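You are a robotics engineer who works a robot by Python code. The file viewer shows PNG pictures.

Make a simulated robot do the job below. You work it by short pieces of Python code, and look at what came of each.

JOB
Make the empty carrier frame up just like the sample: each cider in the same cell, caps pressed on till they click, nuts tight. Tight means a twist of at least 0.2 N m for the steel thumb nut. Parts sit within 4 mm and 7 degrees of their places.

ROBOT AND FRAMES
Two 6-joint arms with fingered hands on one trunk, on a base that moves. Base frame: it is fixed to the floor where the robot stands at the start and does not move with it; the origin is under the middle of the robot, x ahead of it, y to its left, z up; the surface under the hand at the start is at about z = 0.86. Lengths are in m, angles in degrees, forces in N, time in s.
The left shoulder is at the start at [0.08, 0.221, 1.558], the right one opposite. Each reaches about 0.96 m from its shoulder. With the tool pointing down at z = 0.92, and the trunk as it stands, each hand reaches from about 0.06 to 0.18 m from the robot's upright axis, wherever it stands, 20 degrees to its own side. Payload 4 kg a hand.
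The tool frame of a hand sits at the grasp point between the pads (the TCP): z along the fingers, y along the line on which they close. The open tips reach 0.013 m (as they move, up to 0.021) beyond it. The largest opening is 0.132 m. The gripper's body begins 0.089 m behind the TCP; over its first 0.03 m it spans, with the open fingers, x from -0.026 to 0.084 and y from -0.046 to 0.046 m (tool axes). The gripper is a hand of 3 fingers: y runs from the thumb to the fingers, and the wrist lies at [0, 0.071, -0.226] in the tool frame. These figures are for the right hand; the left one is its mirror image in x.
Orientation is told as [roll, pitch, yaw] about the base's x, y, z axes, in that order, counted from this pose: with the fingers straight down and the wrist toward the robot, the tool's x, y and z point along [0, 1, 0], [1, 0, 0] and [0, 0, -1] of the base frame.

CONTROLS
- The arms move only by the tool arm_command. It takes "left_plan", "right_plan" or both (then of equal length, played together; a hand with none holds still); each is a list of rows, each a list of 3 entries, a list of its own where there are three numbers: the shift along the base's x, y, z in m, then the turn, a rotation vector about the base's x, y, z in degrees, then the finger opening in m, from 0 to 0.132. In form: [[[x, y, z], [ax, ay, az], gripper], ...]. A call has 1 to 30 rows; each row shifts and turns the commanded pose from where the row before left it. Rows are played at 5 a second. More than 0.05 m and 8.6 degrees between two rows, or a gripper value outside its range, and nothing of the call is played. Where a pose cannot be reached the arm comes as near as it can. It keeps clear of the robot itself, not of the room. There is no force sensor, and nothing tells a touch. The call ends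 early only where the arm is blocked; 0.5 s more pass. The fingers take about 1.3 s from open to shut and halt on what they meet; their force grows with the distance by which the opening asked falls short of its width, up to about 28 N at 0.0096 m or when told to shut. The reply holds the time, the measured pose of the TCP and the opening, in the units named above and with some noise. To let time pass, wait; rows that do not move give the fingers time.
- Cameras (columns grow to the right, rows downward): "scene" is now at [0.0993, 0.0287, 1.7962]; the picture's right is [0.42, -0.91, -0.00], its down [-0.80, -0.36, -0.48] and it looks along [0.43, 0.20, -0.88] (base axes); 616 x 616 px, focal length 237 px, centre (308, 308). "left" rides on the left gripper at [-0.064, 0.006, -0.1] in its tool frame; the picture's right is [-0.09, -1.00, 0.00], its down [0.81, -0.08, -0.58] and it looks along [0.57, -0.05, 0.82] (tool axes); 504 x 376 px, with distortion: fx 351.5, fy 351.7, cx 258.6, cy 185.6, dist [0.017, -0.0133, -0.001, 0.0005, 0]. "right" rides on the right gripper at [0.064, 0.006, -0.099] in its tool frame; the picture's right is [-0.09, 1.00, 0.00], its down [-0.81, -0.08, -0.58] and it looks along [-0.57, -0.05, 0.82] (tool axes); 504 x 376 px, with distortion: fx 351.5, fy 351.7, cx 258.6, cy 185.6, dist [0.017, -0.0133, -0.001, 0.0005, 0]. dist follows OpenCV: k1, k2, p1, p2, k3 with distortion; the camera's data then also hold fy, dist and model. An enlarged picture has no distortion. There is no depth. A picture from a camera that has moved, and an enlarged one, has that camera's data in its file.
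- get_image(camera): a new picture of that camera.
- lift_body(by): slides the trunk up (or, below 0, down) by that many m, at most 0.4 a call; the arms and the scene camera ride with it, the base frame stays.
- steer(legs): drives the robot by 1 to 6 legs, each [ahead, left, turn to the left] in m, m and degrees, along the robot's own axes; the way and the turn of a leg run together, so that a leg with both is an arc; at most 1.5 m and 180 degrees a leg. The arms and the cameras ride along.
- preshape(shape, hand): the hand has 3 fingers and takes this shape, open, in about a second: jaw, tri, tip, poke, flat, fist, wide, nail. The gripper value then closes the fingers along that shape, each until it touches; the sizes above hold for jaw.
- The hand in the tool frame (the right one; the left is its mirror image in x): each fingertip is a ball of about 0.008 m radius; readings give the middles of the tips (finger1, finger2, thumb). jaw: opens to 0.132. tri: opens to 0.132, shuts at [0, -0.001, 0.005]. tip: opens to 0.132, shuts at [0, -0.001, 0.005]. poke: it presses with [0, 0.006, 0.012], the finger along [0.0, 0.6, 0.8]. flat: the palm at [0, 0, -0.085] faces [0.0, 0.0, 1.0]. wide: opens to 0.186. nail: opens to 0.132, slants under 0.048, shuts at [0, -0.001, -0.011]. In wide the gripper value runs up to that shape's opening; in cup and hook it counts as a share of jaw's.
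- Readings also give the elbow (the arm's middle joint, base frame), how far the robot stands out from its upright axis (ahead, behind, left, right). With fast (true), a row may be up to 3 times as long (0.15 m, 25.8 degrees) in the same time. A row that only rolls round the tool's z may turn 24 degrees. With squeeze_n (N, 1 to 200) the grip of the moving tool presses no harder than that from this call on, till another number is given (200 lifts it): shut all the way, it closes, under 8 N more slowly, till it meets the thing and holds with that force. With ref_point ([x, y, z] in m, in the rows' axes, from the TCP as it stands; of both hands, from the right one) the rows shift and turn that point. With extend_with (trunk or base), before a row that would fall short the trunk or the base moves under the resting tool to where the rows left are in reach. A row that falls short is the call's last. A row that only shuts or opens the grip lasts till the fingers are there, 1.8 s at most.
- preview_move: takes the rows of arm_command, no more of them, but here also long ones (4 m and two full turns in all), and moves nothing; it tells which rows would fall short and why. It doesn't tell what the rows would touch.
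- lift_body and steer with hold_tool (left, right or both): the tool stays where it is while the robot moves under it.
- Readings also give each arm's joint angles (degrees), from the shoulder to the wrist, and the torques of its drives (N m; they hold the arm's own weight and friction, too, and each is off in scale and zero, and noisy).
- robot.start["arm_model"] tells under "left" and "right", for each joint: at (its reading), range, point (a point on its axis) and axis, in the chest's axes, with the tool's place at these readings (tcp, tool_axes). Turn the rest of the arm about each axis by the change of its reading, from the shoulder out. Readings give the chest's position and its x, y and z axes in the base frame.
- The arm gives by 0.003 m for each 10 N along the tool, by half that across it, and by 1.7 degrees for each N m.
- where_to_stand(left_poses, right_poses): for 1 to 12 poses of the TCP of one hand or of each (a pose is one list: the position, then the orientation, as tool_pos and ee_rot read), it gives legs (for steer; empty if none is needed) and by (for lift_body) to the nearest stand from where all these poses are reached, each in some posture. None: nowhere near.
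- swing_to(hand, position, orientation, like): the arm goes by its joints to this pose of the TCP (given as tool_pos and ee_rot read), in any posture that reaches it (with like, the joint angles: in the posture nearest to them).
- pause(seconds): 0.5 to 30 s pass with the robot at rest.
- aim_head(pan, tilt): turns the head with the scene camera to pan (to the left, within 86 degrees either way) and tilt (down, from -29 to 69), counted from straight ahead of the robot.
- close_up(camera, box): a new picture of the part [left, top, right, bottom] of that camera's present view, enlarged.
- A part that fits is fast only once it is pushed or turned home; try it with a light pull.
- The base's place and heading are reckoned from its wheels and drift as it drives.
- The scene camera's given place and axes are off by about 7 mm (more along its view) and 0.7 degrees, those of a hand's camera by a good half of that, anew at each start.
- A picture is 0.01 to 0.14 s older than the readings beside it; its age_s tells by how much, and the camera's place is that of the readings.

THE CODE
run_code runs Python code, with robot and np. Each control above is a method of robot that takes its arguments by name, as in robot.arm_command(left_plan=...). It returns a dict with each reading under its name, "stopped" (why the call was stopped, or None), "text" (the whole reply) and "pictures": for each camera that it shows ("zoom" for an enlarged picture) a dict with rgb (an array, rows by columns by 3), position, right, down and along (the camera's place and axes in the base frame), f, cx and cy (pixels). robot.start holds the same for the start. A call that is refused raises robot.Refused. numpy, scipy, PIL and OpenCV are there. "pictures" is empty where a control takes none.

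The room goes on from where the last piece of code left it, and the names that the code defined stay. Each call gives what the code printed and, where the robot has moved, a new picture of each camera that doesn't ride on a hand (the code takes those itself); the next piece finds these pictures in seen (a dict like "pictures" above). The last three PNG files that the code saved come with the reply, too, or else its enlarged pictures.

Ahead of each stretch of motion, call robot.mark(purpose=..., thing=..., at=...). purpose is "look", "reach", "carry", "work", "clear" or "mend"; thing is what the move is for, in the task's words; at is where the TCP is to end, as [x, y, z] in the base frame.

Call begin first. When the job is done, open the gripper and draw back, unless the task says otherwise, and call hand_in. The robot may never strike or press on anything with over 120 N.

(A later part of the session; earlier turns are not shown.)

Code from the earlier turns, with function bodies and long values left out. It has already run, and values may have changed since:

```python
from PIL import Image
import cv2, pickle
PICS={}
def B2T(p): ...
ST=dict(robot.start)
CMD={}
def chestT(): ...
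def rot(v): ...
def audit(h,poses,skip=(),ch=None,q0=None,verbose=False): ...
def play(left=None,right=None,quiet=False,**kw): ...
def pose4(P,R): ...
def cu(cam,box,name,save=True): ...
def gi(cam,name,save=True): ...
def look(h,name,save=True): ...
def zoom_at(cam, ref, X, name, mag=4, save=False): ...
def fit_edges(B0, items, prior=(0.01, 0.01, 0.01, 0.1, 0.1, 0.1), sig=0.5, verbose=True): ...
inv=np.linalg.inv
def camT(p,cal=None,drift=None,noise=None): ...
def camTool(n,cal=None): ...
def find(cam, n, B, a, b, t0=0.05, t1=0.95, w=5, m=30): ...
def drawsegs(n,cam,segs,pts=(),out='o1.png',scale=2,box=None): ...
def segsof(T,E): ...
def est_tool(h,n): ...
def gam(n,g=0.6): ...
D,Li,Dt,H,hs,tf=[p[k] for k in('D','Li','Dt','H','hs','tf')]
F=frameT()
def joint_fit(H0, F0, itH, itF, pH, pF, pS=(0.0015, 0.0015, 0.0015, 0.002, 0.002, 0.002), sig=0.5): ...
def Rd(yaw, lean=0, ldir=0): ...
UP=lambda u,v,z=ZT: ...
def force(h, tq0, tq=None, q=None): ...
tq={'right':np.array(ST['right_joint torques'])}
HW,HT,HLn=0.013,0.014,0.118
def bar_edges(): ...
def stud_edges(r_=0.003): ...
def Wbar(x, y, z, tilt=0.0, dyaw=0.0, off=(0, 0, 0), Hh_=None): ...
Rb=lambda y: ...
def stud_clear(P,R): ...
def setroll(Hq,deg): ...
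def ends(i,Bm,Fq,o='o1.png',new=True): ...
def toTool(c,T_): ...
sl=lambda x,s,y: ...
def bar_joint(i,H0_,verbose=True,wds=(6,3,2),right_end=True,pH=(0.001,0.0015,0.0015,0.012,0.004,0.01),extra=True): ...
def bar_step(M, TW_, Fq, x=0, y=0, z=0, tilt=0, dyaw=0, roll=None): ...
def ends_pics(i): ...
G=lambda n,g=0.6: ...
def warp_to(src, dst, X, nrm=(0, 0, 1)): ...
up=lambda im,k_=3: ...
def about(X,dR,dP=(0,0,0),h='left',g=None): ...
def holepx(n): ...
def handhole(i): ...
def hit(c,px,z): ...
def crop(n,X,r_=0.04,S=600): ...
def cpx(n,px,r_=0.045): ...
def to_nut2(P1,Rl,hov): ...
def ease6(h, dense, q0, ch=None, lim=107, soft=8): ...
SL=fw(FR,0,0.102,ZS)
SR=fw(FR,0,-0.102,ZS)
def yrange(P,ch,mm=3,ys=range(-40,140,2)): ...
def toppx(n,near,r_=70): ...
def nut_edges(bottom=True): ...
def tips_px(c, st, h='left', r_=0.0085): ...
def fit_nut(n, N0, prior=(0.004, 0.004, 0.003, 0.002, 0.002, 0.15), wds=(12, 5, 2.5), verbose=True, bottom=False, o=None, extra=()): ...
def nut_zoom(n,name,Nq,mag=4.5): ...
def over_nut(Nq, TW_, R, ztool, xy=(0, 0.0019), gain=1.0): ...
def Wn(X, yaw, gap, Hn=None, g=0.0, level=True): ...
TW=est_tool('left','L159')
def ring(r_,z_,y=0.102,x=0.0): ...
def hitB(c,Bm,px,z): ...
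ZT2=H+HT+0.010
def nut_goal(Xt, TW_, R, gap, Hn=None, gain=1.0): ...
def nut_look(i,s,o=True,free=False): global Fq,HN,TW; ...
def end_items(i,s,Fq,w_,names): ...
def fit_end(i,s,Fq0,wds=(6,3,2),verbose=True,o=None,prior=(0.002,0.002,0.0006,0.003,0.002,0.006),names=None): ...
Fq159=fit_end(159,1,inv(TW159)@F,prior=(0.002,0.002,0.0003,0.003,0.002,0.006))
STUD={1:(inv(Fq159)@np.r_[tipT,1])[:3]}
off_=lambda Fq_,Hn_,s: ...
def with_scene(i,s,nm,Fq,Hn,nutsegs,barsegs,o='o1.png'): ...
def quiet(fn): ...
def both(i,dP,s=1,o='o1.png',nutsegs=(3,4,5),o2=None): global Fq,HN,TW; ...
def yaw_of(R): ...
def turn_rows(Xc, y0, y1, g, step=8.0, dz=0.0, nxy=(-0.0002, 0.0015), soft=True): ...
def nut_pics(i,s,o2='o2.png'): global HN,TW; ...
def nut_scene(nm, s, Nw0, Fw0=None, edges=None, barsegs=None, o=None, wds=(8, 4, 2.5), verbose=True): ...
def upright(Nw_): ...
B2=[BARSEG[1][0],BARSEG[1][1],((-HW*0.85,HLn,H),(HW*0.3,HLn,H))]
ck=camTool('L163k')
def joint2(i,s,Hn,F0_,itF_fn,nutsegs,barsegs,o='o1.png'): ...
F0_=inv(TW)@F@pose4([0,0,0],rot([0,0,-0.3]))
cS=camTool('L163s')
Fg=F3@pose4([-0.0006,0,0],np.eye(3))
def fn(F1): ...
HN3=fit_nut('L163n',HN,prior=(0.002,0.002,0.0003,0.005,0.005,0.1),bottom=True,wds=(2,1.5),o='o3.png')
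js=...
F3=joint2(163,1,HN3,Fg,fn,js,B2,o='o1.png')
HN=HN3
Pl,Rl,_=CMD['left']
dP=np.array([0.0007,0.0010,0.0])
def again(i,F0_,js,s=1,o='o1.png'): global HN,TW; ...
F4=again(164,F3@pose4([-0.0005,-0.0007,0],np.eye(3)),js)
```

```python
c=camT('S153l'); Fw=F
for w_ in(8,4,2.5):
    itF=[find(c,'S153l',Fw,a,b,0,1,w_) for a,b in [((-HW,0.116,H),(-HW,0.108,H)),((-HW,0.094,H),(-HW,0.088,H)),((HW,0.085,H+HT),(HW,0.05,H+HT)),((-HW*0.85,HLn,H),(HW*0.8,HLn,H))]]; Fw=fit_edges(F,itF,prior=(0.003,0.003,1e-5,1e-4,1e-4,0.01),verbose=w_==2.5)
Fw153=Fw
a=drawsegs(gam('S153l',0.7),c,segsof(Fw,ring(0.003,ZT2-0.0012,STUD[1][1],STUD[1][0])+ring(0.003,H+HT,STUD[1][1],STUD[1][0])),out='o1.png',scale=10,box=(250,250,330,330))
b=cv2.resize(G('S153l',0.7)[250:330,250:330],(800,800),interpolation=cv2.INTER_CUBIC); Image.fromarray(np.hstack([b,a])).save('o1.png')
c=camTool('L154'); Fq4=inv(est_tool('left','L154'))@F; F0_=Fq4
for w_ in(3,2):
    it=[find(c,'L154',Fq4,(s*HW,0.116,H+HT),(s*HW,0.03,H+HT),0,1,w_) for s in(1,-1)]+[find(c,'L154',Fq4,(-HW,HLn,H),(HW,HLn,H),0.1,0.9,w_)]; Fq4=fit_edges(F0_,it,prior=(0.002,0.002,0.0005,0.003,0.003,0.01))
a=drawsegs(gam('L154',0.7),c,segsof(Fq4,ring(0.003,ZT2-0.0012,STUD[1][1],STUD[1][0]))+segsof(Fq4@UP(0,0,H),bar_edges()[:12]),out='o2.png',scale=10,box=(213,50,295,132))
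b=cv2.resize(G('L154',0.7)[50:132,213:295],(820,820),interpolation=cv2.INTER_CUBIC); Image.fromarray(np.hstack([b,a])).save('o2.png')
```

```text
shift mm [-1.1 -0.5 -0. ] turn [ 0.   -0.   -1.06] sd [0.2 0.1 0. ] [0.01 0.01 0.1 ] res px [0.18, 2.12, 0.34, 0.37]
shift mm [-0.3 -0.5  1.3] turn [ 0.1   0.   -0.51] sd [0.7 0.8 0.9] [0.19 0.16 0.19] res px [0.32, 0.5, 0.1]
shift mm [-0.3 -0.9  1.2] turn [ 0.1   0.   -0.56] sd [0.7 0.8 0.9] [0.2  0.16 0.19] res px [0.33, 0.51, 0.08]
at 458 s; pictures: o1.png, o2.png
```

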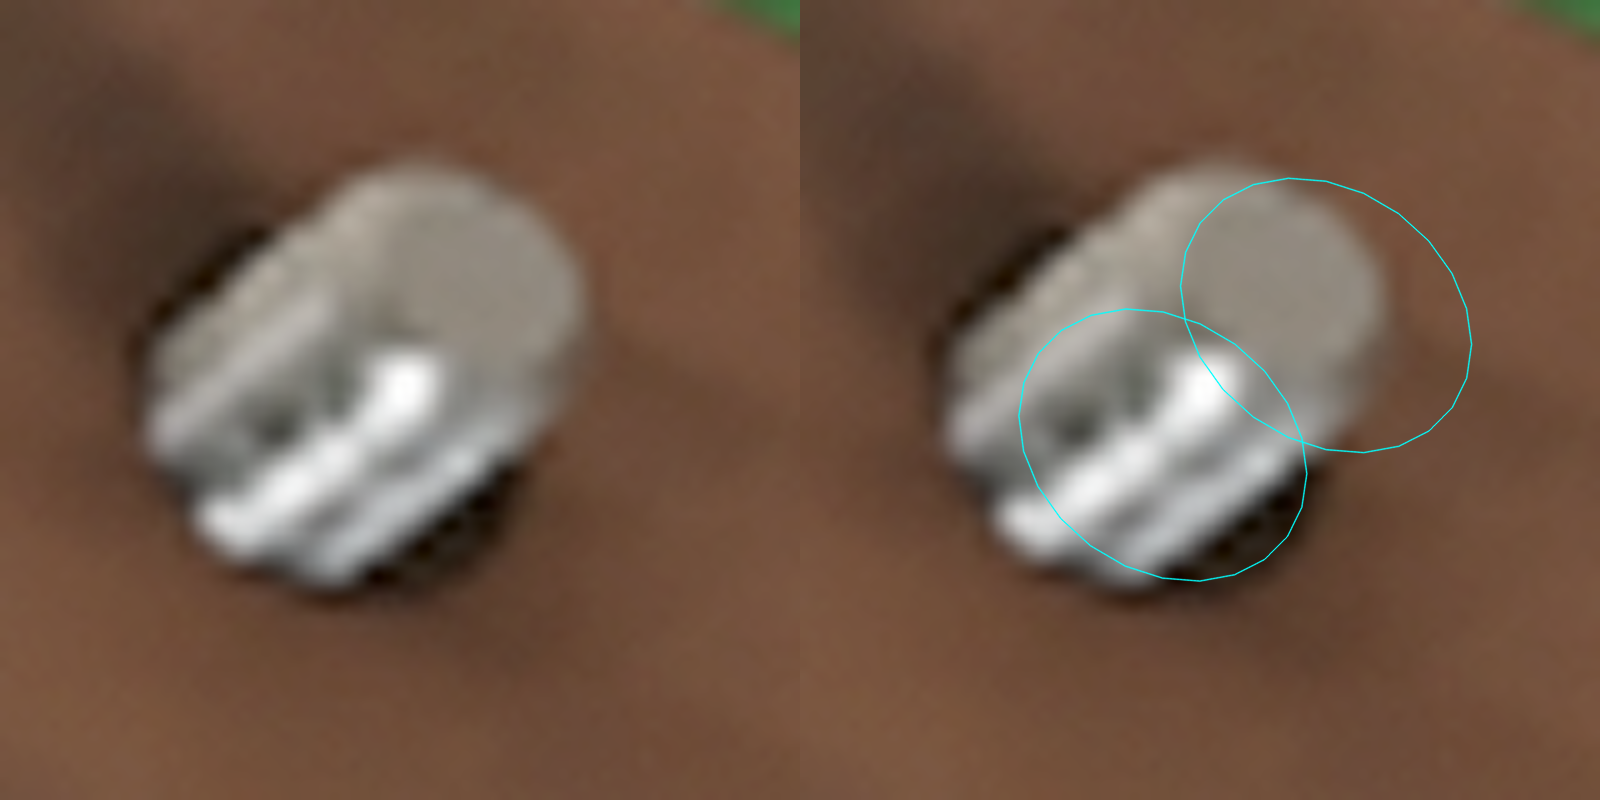

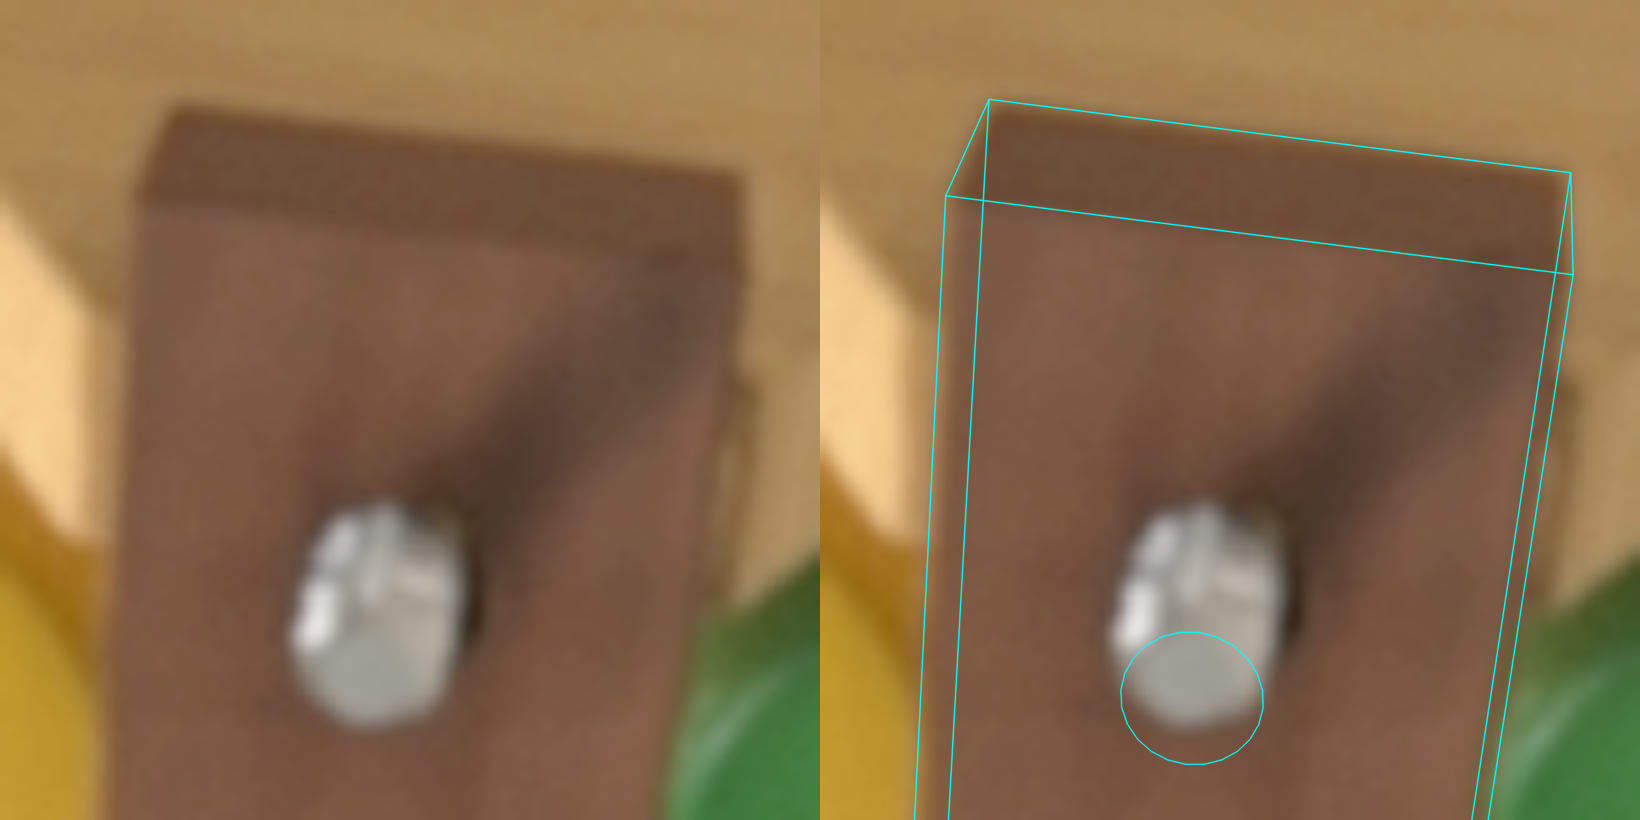

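```python
for z_ in(0.0095,0.010,0.0105,0.011):
    a=hitB(camT('S153l'),Fw153,(297.75,277.05),H+HT+z_); b=hitB(camTool('L154'),Fq4,(249.75,117.55),H+HT+z_); print(z_,np.round(a[:2]*1000,2),np.round(b[:2]*1000,2))
drawsegs(gam('L159s',0.7),camTool('L159s'),segsof(Fq159@UP(0,0,H),bar_edges()[:12]),out='o1.png',scale=4,box=(110,40,365,280));
```

```text
0.0095 [ -0.47 102.48] [ -0.59 102.4 ]
0.01 [ -0.73 102.61] [ -0.57 102.63]
0.0105 [ -0.98 102.74] [ -0.55 102.86]
0.011 [ -1.23 102.87] [ -0.53 103.09]
at 458 s; pictures: o1.png
```

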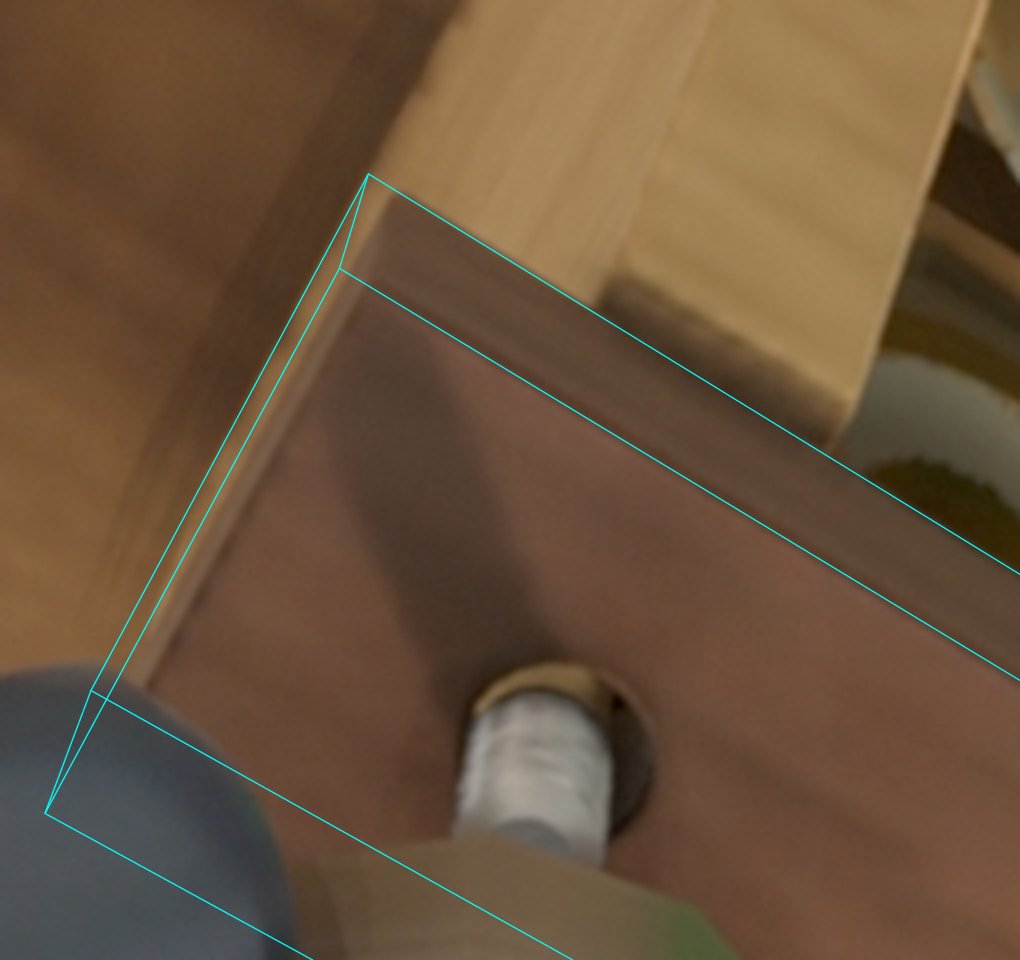

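```python
STUD[1]=np.array([-0.0006,0.10265,ZT2]); print(off_(F4,HN,1))
Pl,Rl,_=CMD['left']; dP=np.array([0.0002,0.0018,0.0])
r=play(left=[(Pl+dP*0.35,Rl,0.0),(Pl+dP*0.7,Rl,0.0),(Pl+dP,Rl,0.0)],quiet=True)
F5=again(165,F4@pose4([-0.0002,-0.0018,0.001],np.eye(3)),js)
nut_scene('S165m',1,upright(TW@HN),barsegs=B2,edges=js);
```

```text
[-0.11 -1.77  1.71]
L165 tcp [ 0.521  -0.0919  1.1134] err mm [0.8 0.3 0.1] rot [-0.11  0.11 -0.04]
nut in tool [ 0.    1.1  -0.23] [ 0.025 -0.016 -1.   ] grip 0.0164
H [ 0.   0.1 -0.1] [-0.01 -0.03  0.01] F [-1.1  0.3  1.7] [ 0.21  0.02 -0.85] S [ 0.5 -7.7  2. ] [-1.78 -0.13  0.35]
res [0.4, 0.19, 0.42, 0.07, 0.55, 2.68, 5.87, 3.88, 1.89, 0.78, 0.21, 0.09, 0.21]
sd rel mm [0.1  0.17 0.19]
both [-0.32  0.14 -1.91]
force [-0.8 -2.  -2.6]
S165m off the axis sideways 0.11 mm; gap to the bar if on the axis 6.60 mm; spin 41.1 res [1.5, 0.1, 0.4, 0.4, 1.0] bar shift [ 0.9 -0.8] -0.35
at 458 s; pictures: scene, o3.png, o1.png, o2.png
```

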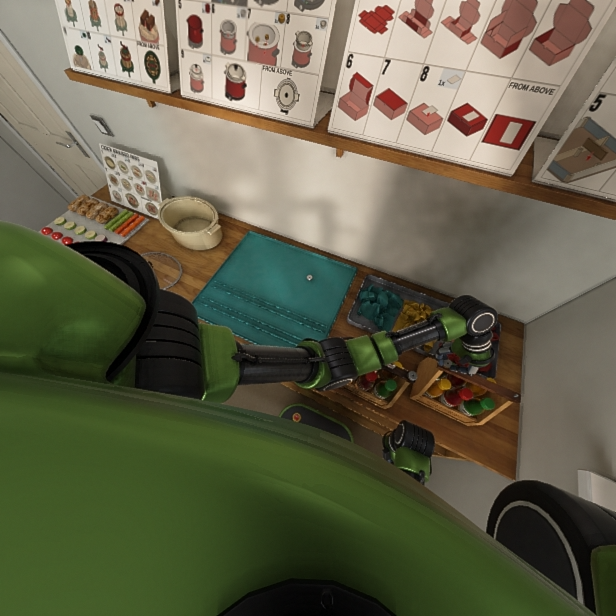

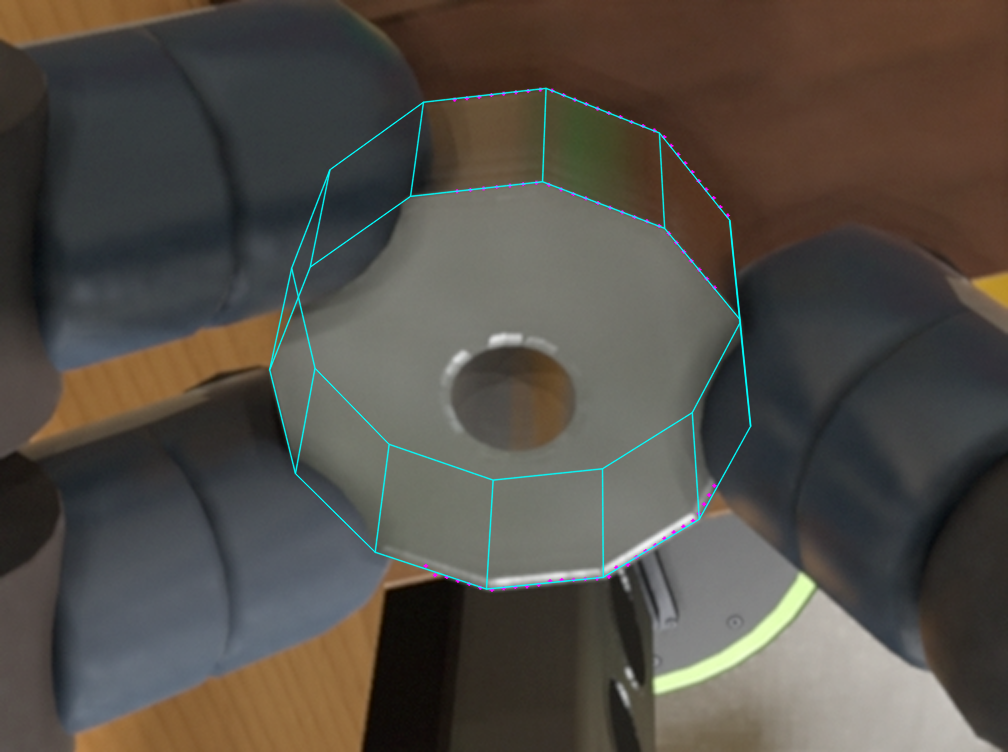

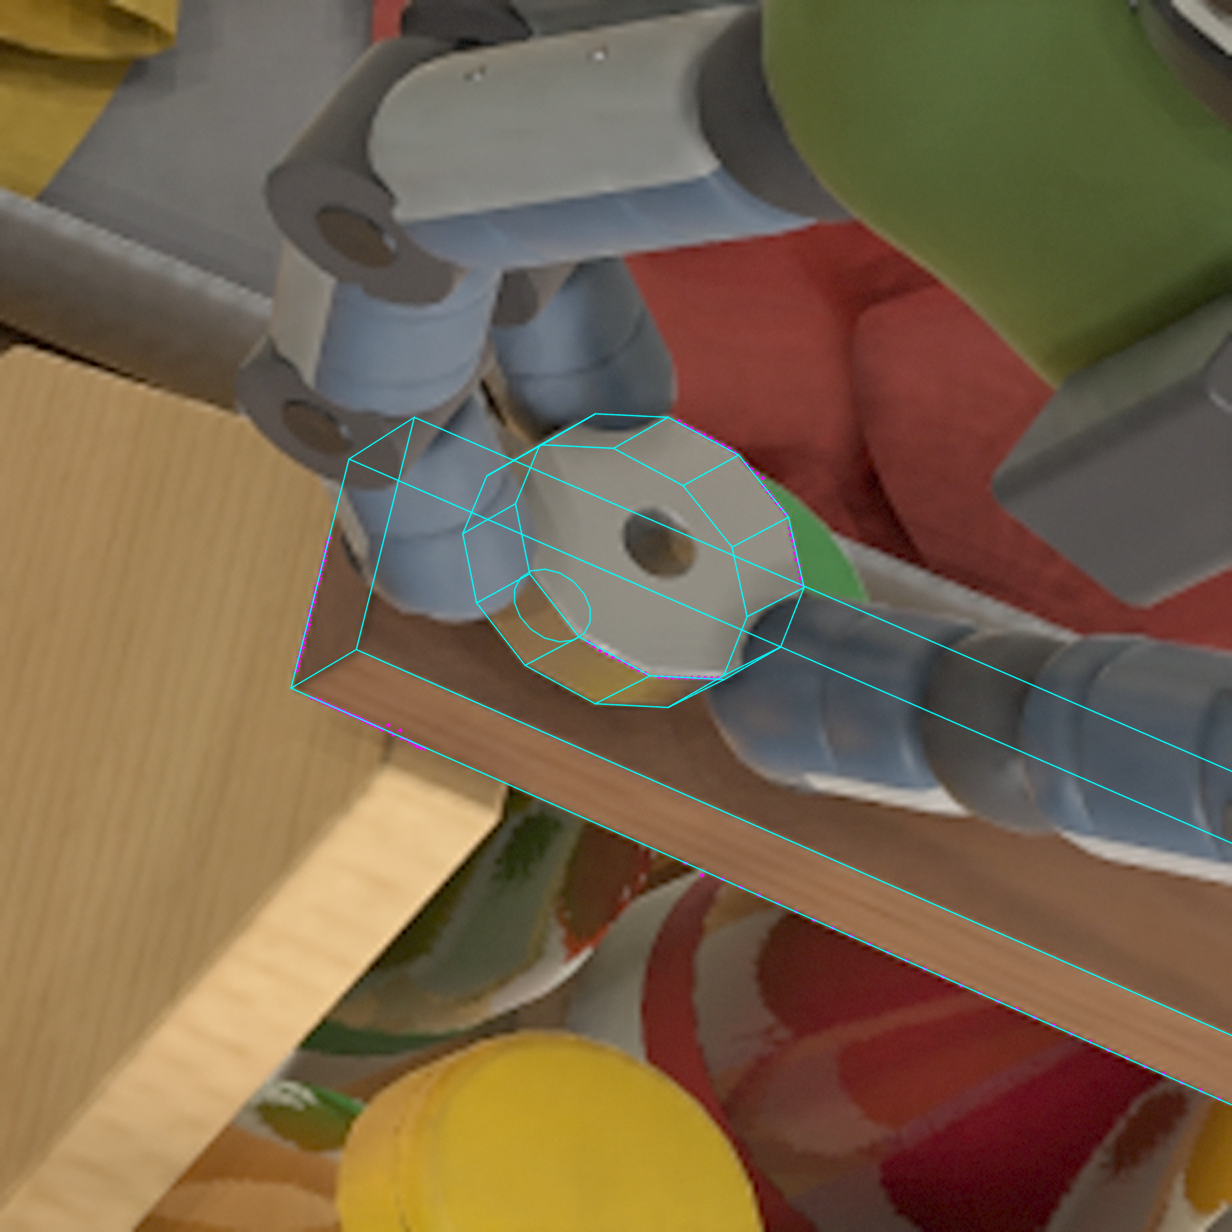

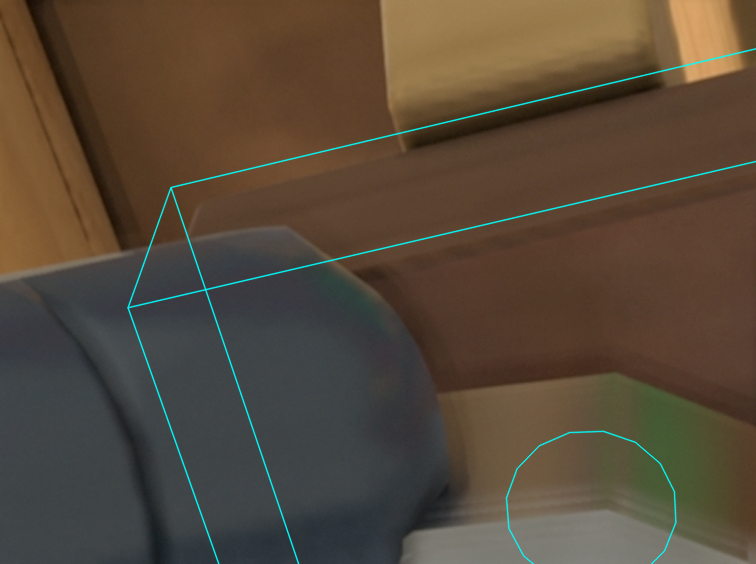

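```python
Pl,Rl,_=CMD['left']; tq['left']=np.array(ST['left_joint torques']); dP=np.array([-0.0002,-0.0005,-0.004])
r=play(left=[(Pl+dP*[1,1,0.4],Rl,0.0),(Pl+dP,Rl,0.0)],quiet=True)
def quick(i,s=1,edges=None,barsegs=None,Nw0=None,o='o1.png',held=True):
    global HN,TW,NW,FW
    n=f'L{i}'; look('left',n,False); TW=est_tool('left',n); nut_zoom(n,n+'n',HN,3.2)
    if held: HN=fit_nut(n+'n',HN,prior=(0.002,0.002,0.001,0.008,0.008,0.1),bottom=True,wds=(5,2,1.5),o='o3.png',verbose=False); print('nut in tool',np.round(HN[:3,3]*1000,2),np.round(HN[:3,2],3),'spin',round(np.degrees(np.arctan2(HN[1,0],HN[0,0])),1),'grip',ST['left_grip_width'],'top z',round((TW@HN)[2,3],4))
    gi('scene',f'S{i}',False); zoom_at('scene',f'S{i}',(SL if s>0 else SR)+[-0.004,0,0.005],f'S{i}m',mag=30)
    if edges is None: edges=[j for j,(a,b) in enumerate(nut_edges()[:12]) if min(np.linalg.norm((HN@np.r_[(np.array(a)+b)/2,1])[:2]-np.array(t_)[:2]) for t_ in ST['left_fingertips'])>0.0095]
    NW,FW,hg=nut_scene(f'S{i}m',s,upright(TW@HN) if Nw0 is None else Nw0,barsegs=barsegs or B2,edges=edges,o=o); print('force',force('left',tq['left']),'tq',ST['left_joint torques']); return hg
quick(166);
```

```text
L166 tcp [ 0.5201 -0.0913  1.1074] err mm [ 0.   1.4 -1.9] rot [-0.02  0.05 -0.11]
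nut in tool [-0.16  1.05 -0.14] [ 0.003 -0.01  -1.   ] spin 122.9 grip 0.0154 top z 1.1091
S166m off the axis sideways -0.33 mm; gap to the bar if on the axis 3.70 mm; spin 37.8 res [0.6, 0.6, 0.8, 0.3, 0.2, 0.4, 0.8] bar shift [ 0.9 -0.7] -0.34
force [-0.7 -0.3  2.3] tq [1.43, 14.84, 0.1, 5.85, -0.29, -0.1, 0.15]
at 459 s; pictures: scene, o3.png, o1.png
```

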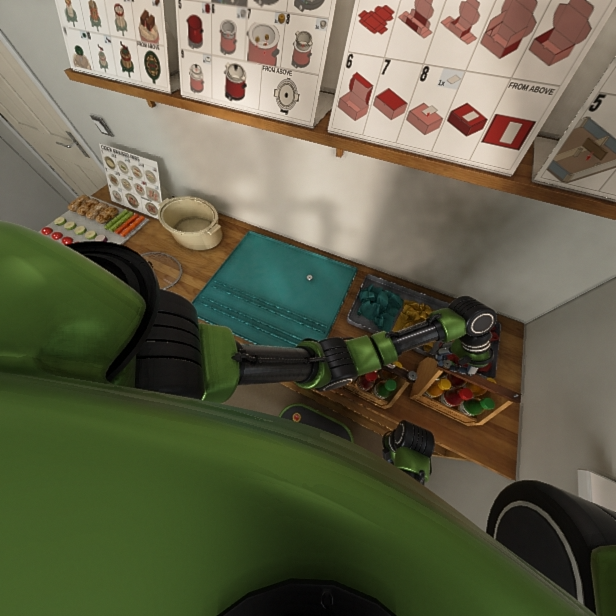

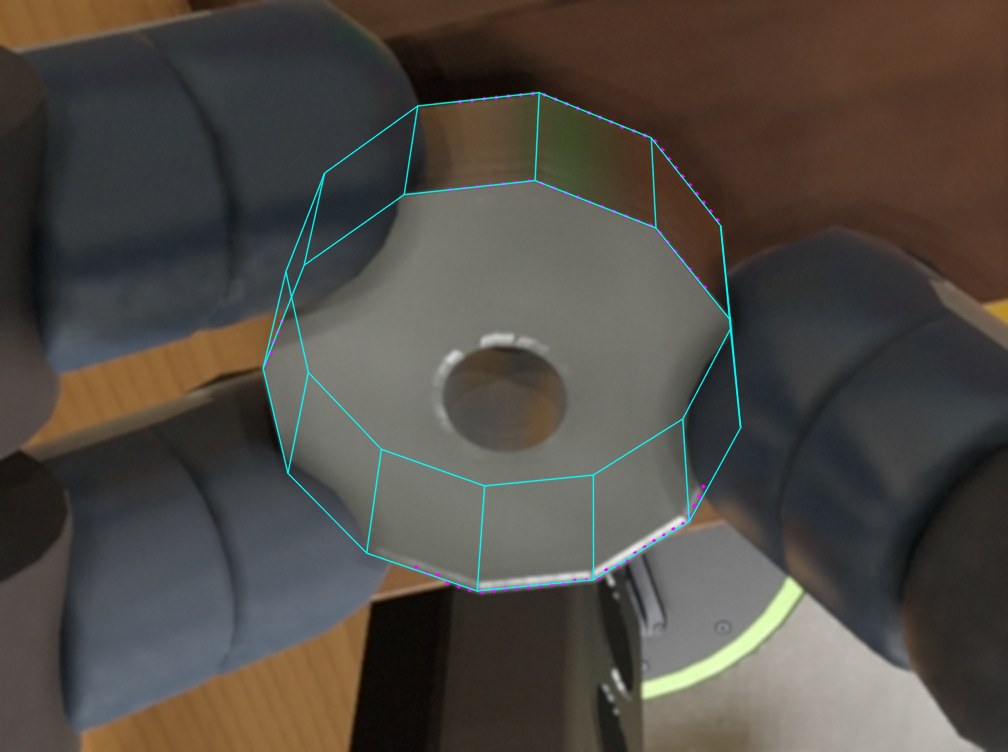

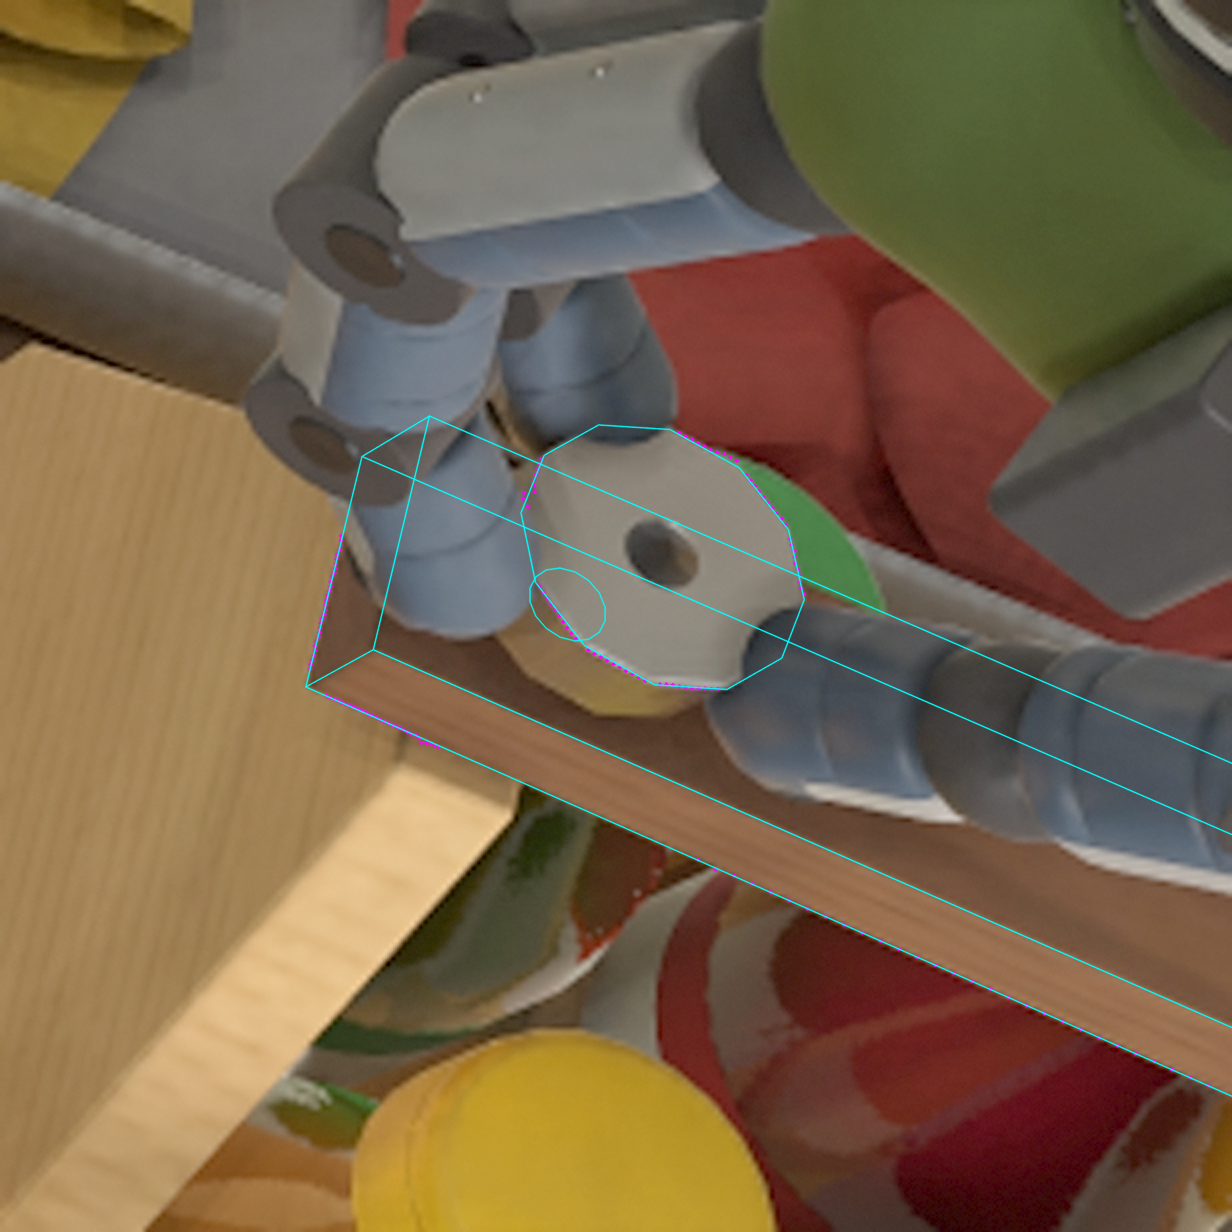

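```python
Pl,Rl,_=CMD['left']; dP=np.array([-0.0001,-0.0001,-0.003])
r=play(left=[(Pl+dP*0.5,Rl,0.0),(Pl+dP,Rl,0.0)],quiet=True); quick(167);
```

```text
L167 tcp [ 0.5201 -0.0913  1.107 ] err mm [0.2 1.5 0.7] rot [-0.06 -0.   -0.09]
nut in tool [-0.13  1.09 -0.5 ] [ 0.001 -0.009 -1.   ] spin 122.9 grip 0.0153 top z 1.109
S167m off the axis sideways -0.31 mm; gap to the bar if on the axis 3.66 mm; spin 37.5 res [0.5, 0.8, 0.9, 0.3, 0.2, 0.5, 0.7] bar shift [ 0.9 -0.7] -0.37
force [-0.4  0.8  5.8] tq [1.18, 12.92, 0.34, 4.5, -0.28, -0.08, -0.02]
at 460 s; pictures: scene, o3.png, o1.png
```

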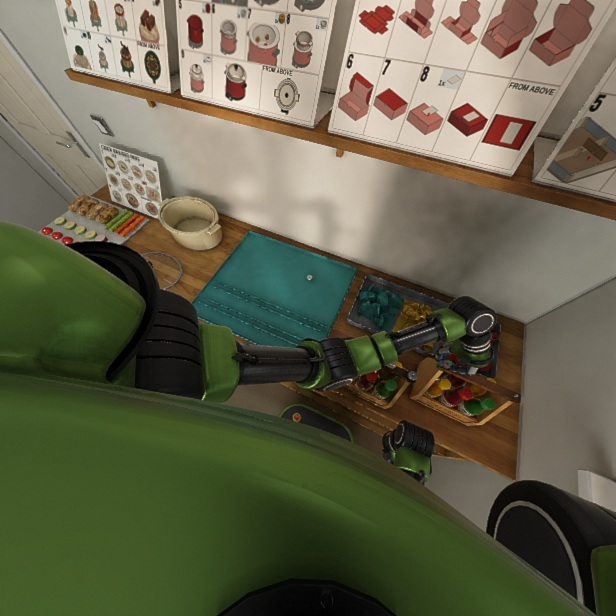

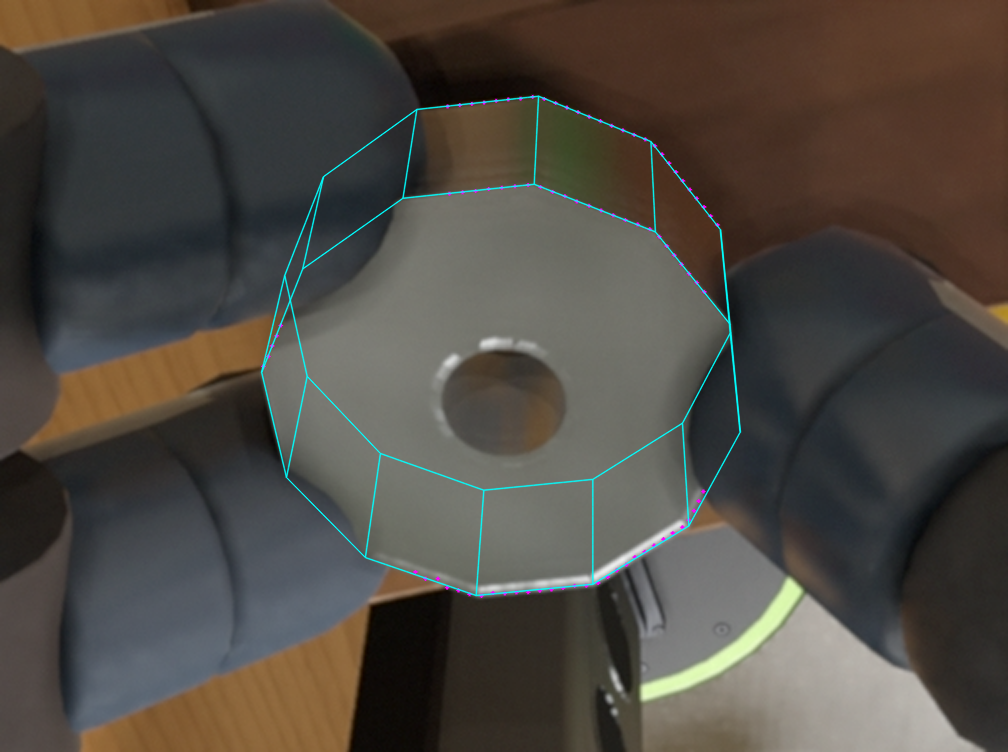

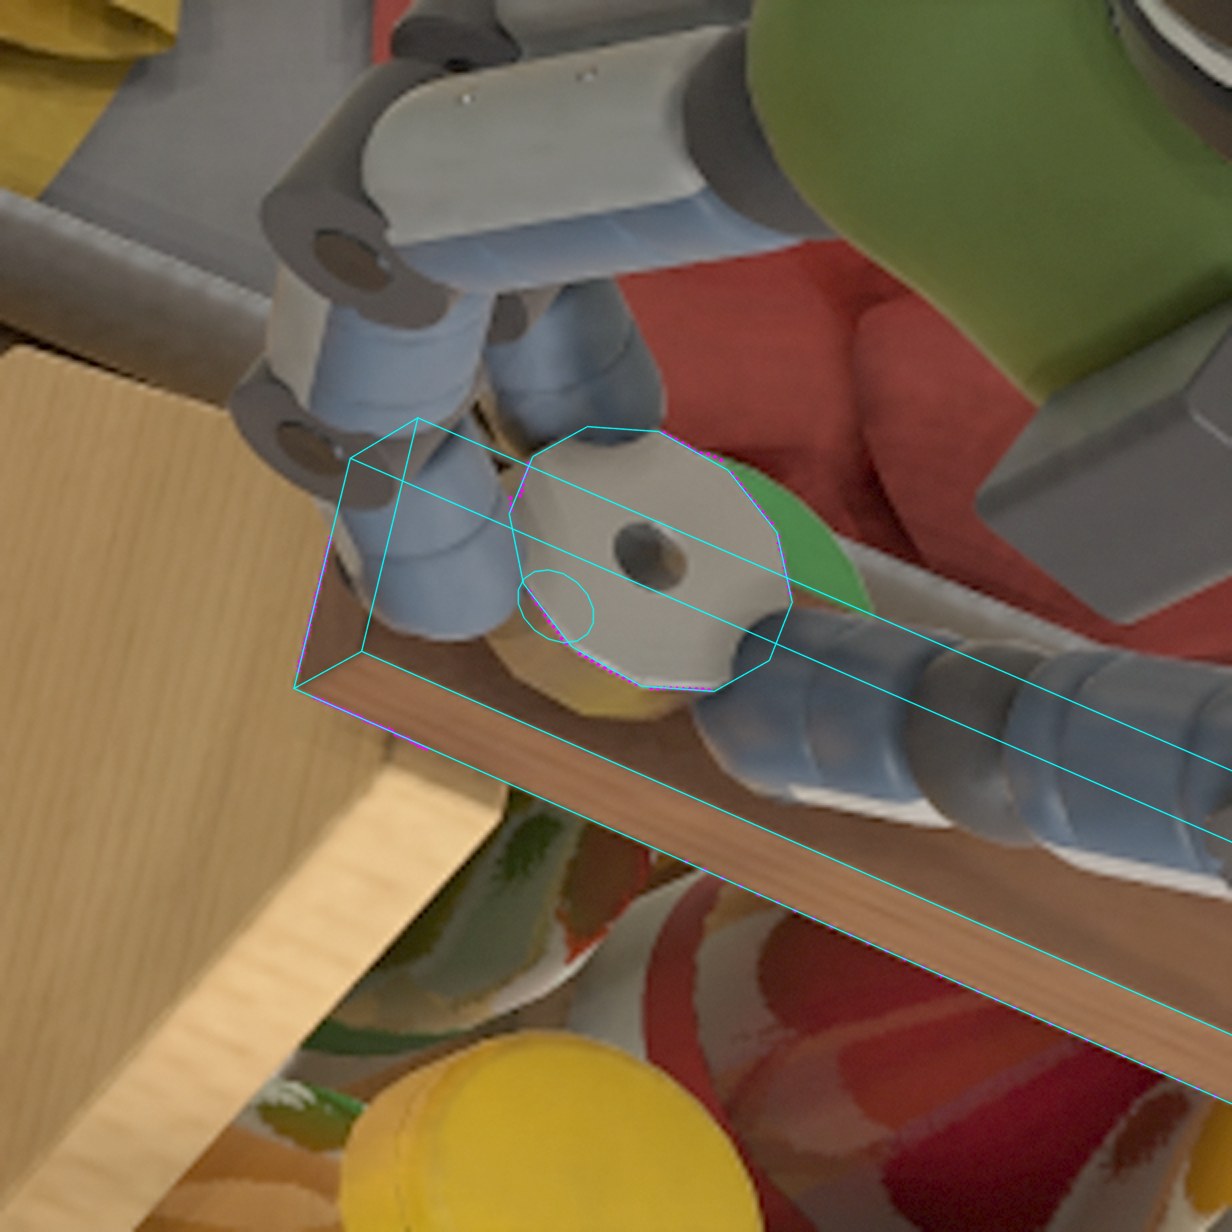

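```python
Pl,Rl,_=CMD['left']; XC=Pl+Rl@np.array([-0.0002,0.0015,0])+[-0.0003,-0.0008,0.0008]; print(XC)
pl=turn_rows(XC,68,0,0.0,dz=-0.0002); q=audit('left',pl,skip=('frame','bar')); r=play(left=pl); quick(168);
```

```text
[ 0.5204 -0.0923  1.1071]
left 10 rows; joint margin (np.float64(2.7), 9) max dq 7.7 clear ((0.057, 'pBLn', 25), 6) q end [ -49.   54.    0.   33.   32. -112.   55.]
left P [ 0.5187 -0.0902  1.1098] rpy [ 0.  -0.1  0.3] err mm [-0.2  1.8  2.9] rot [ 0.  -0.1  0.3] grip 0.0153 q [-49.4, 51.6, 0.0, 38.2, 32.6, -114.4, 56.8] tq [-0.57, 16.39, 0.34, 4.59, 0.1, -0.14, -0.05]
L168 tcp [ 0.5206 -0.0905  1.1103] err mm [1.7 1.6 3.4] rot [-0.07 -0.01  0.24]
nut in tool [-0.35  1.45 -1.01] [-0.006 -0.002 -1.   ] spin 122.3 grip 0.0153 top z 1.1111
S168m off the axis sideways -0.22 mm; gap to the bar if on the axis 3.52 mm; spin -29.2 res [0.2, 0.1, 0.2, 0.1, 0.2, 0.3] bar shift [ 0.9 -0.7] -0.41
force [1.4 0.2 0.5] tq [-0.57, 16.39, 0.34, 4.59, 0.1, -0.14, -0.05]
at 462 s; pictures: scene, o3.png, o1.png
```

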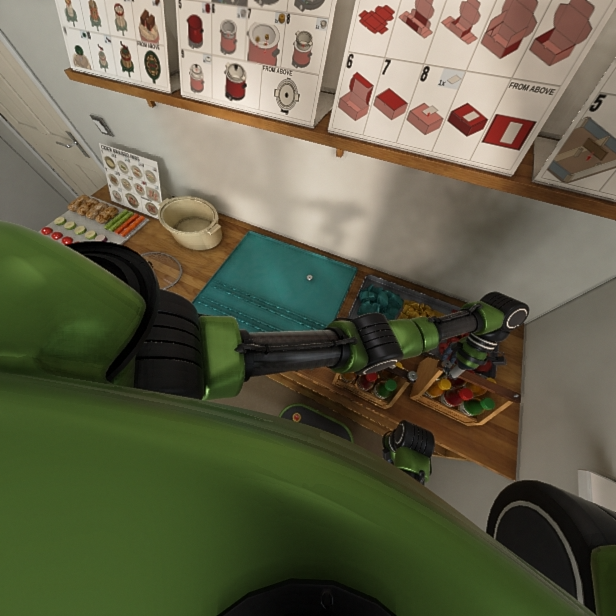

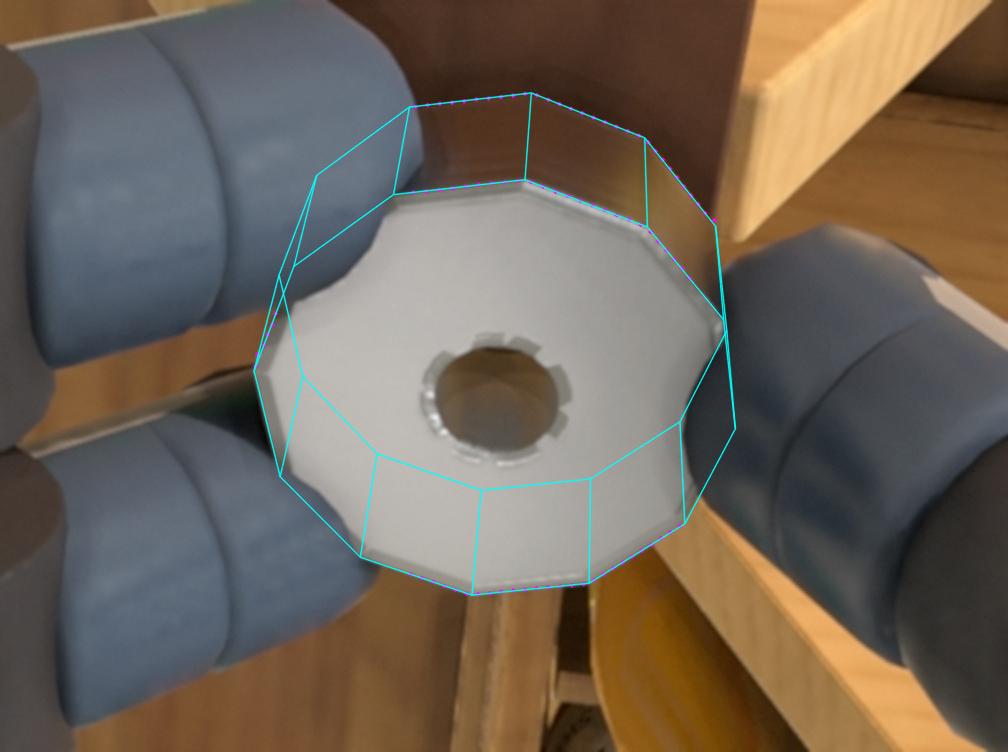

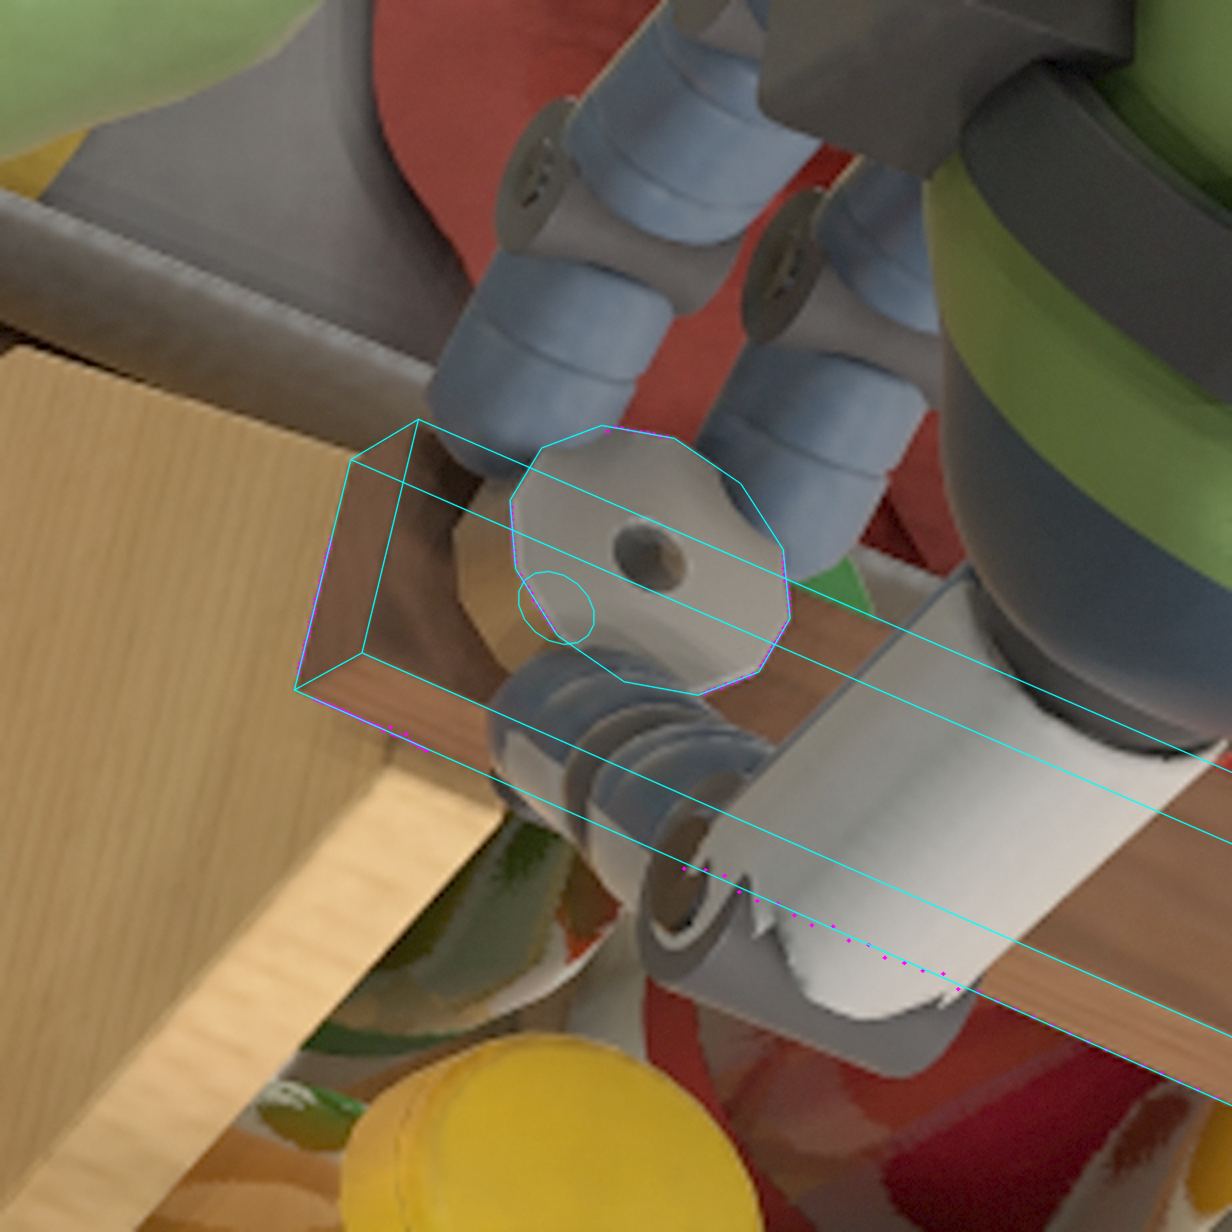

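```python
print(chestT()[0],[ (i,round(float(B2T(PICS[f'L{i}']['ST']['chest position'])[2]),4)) for i in range(159,169)])
def back_rows(Xc,y0,y1,g,nxy=(-0.0002,0.0015),step=23.0):
    # open hand rolls back about its own z; the last row takes the small shift to the nut's axis
    P0=CMD['left'][0].copy(); last=5.0; n=int(np.ceil((abs(y1-y0)-last)/step)); ys=np.linspace(y0,y1-np.sign(y1-y0)*last,n+1)[1:]
    return [(P0,Rd(y_),g) for y_ in ys]+[(Xc-Rd(y1)@np.array([*nxy,0]),Rd(y1),g)]
Pl,Rl,_=CMD['left']; print(Pl,XC)
XC=np.array([XC[0],XC[1],1.1085])
r=play(left=[(Pl+[0,0,0.001],Rl,0.036)]+[(Pl+[0,0,0.0015],Rl,0.036)],quiet=True); print(r['clock'],r['left_grip_width'])
pl=back_rows(XC,0,113,0.036); r=play(left=pl); print(r['clock'])
look('left','L169',False); TW=est_tool('left','L169'); Ng=inv(TW)@NW; Ng[:3,3]=[0,0.0015,0.0]; nut_zoom('L169','L169n',Ng,3.0); Nq=fit_nut('L169n',Ng,prior=(0.003,0.003,0.003,0.005,0.005,0.15),bottom=True,wds=(14,5,2),o='o1.png'); print(Nq[:3,3],(TW@Nq)[:3,3],chestT()[0])
```

```text
[0.0795 0.1891 1.5772] [(159, 1.5771), (160, 1.5771), (161, 1.5771), (162, 1.5771), (163, 1.5771), (164, 1.5771), (165, 1.577), (166, 1.5761), (167, 1.5773), (168, 1.5772)]
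[ 0.5189 -0.0921  1.1069] [ 0.5204 -0.0923  1.1071]
463.8 0.0356
left P [ 0.522  -0.0936  1.1081] rpy [ -0.2   0.1 113.4] err mm [ 1.2  0.2 -0.4] rot [-0.  -0.2  0.4] grip 0.0357 q [-52.9, 28.5, 0.0, 79.3, 9.3, -68.7, 165.9] tq [-0.41, 14.37, 0.04, 6.68, 0.06, 0.18, 0.01]
465.7
L169 tcp [ 0.5205 -0.0925  1.1081] err mm [-0.3  1.2 -0.4] rot [-0.06 -0.14  0.42]
shift mm [0.3 0.2 1.8] turn [-0.14 -0.14 -0.35] sd [0.  0.  0.1] [0.1  0.12 0.21] res px [0.05, 0.09, 0.12, 0.1, 0.07, 0.48, 0.38, 0.24, 0.28, 0.1, 0.07, 0.03, 0.21, 0.01, 0.21, 0.17]
[-0.0003  0.0013 -0.0018] [ 0.521  -0.0917  1.1099] [0.0809 0.189  1.5769]
at 466 s; pictures: scene, o1.png
```

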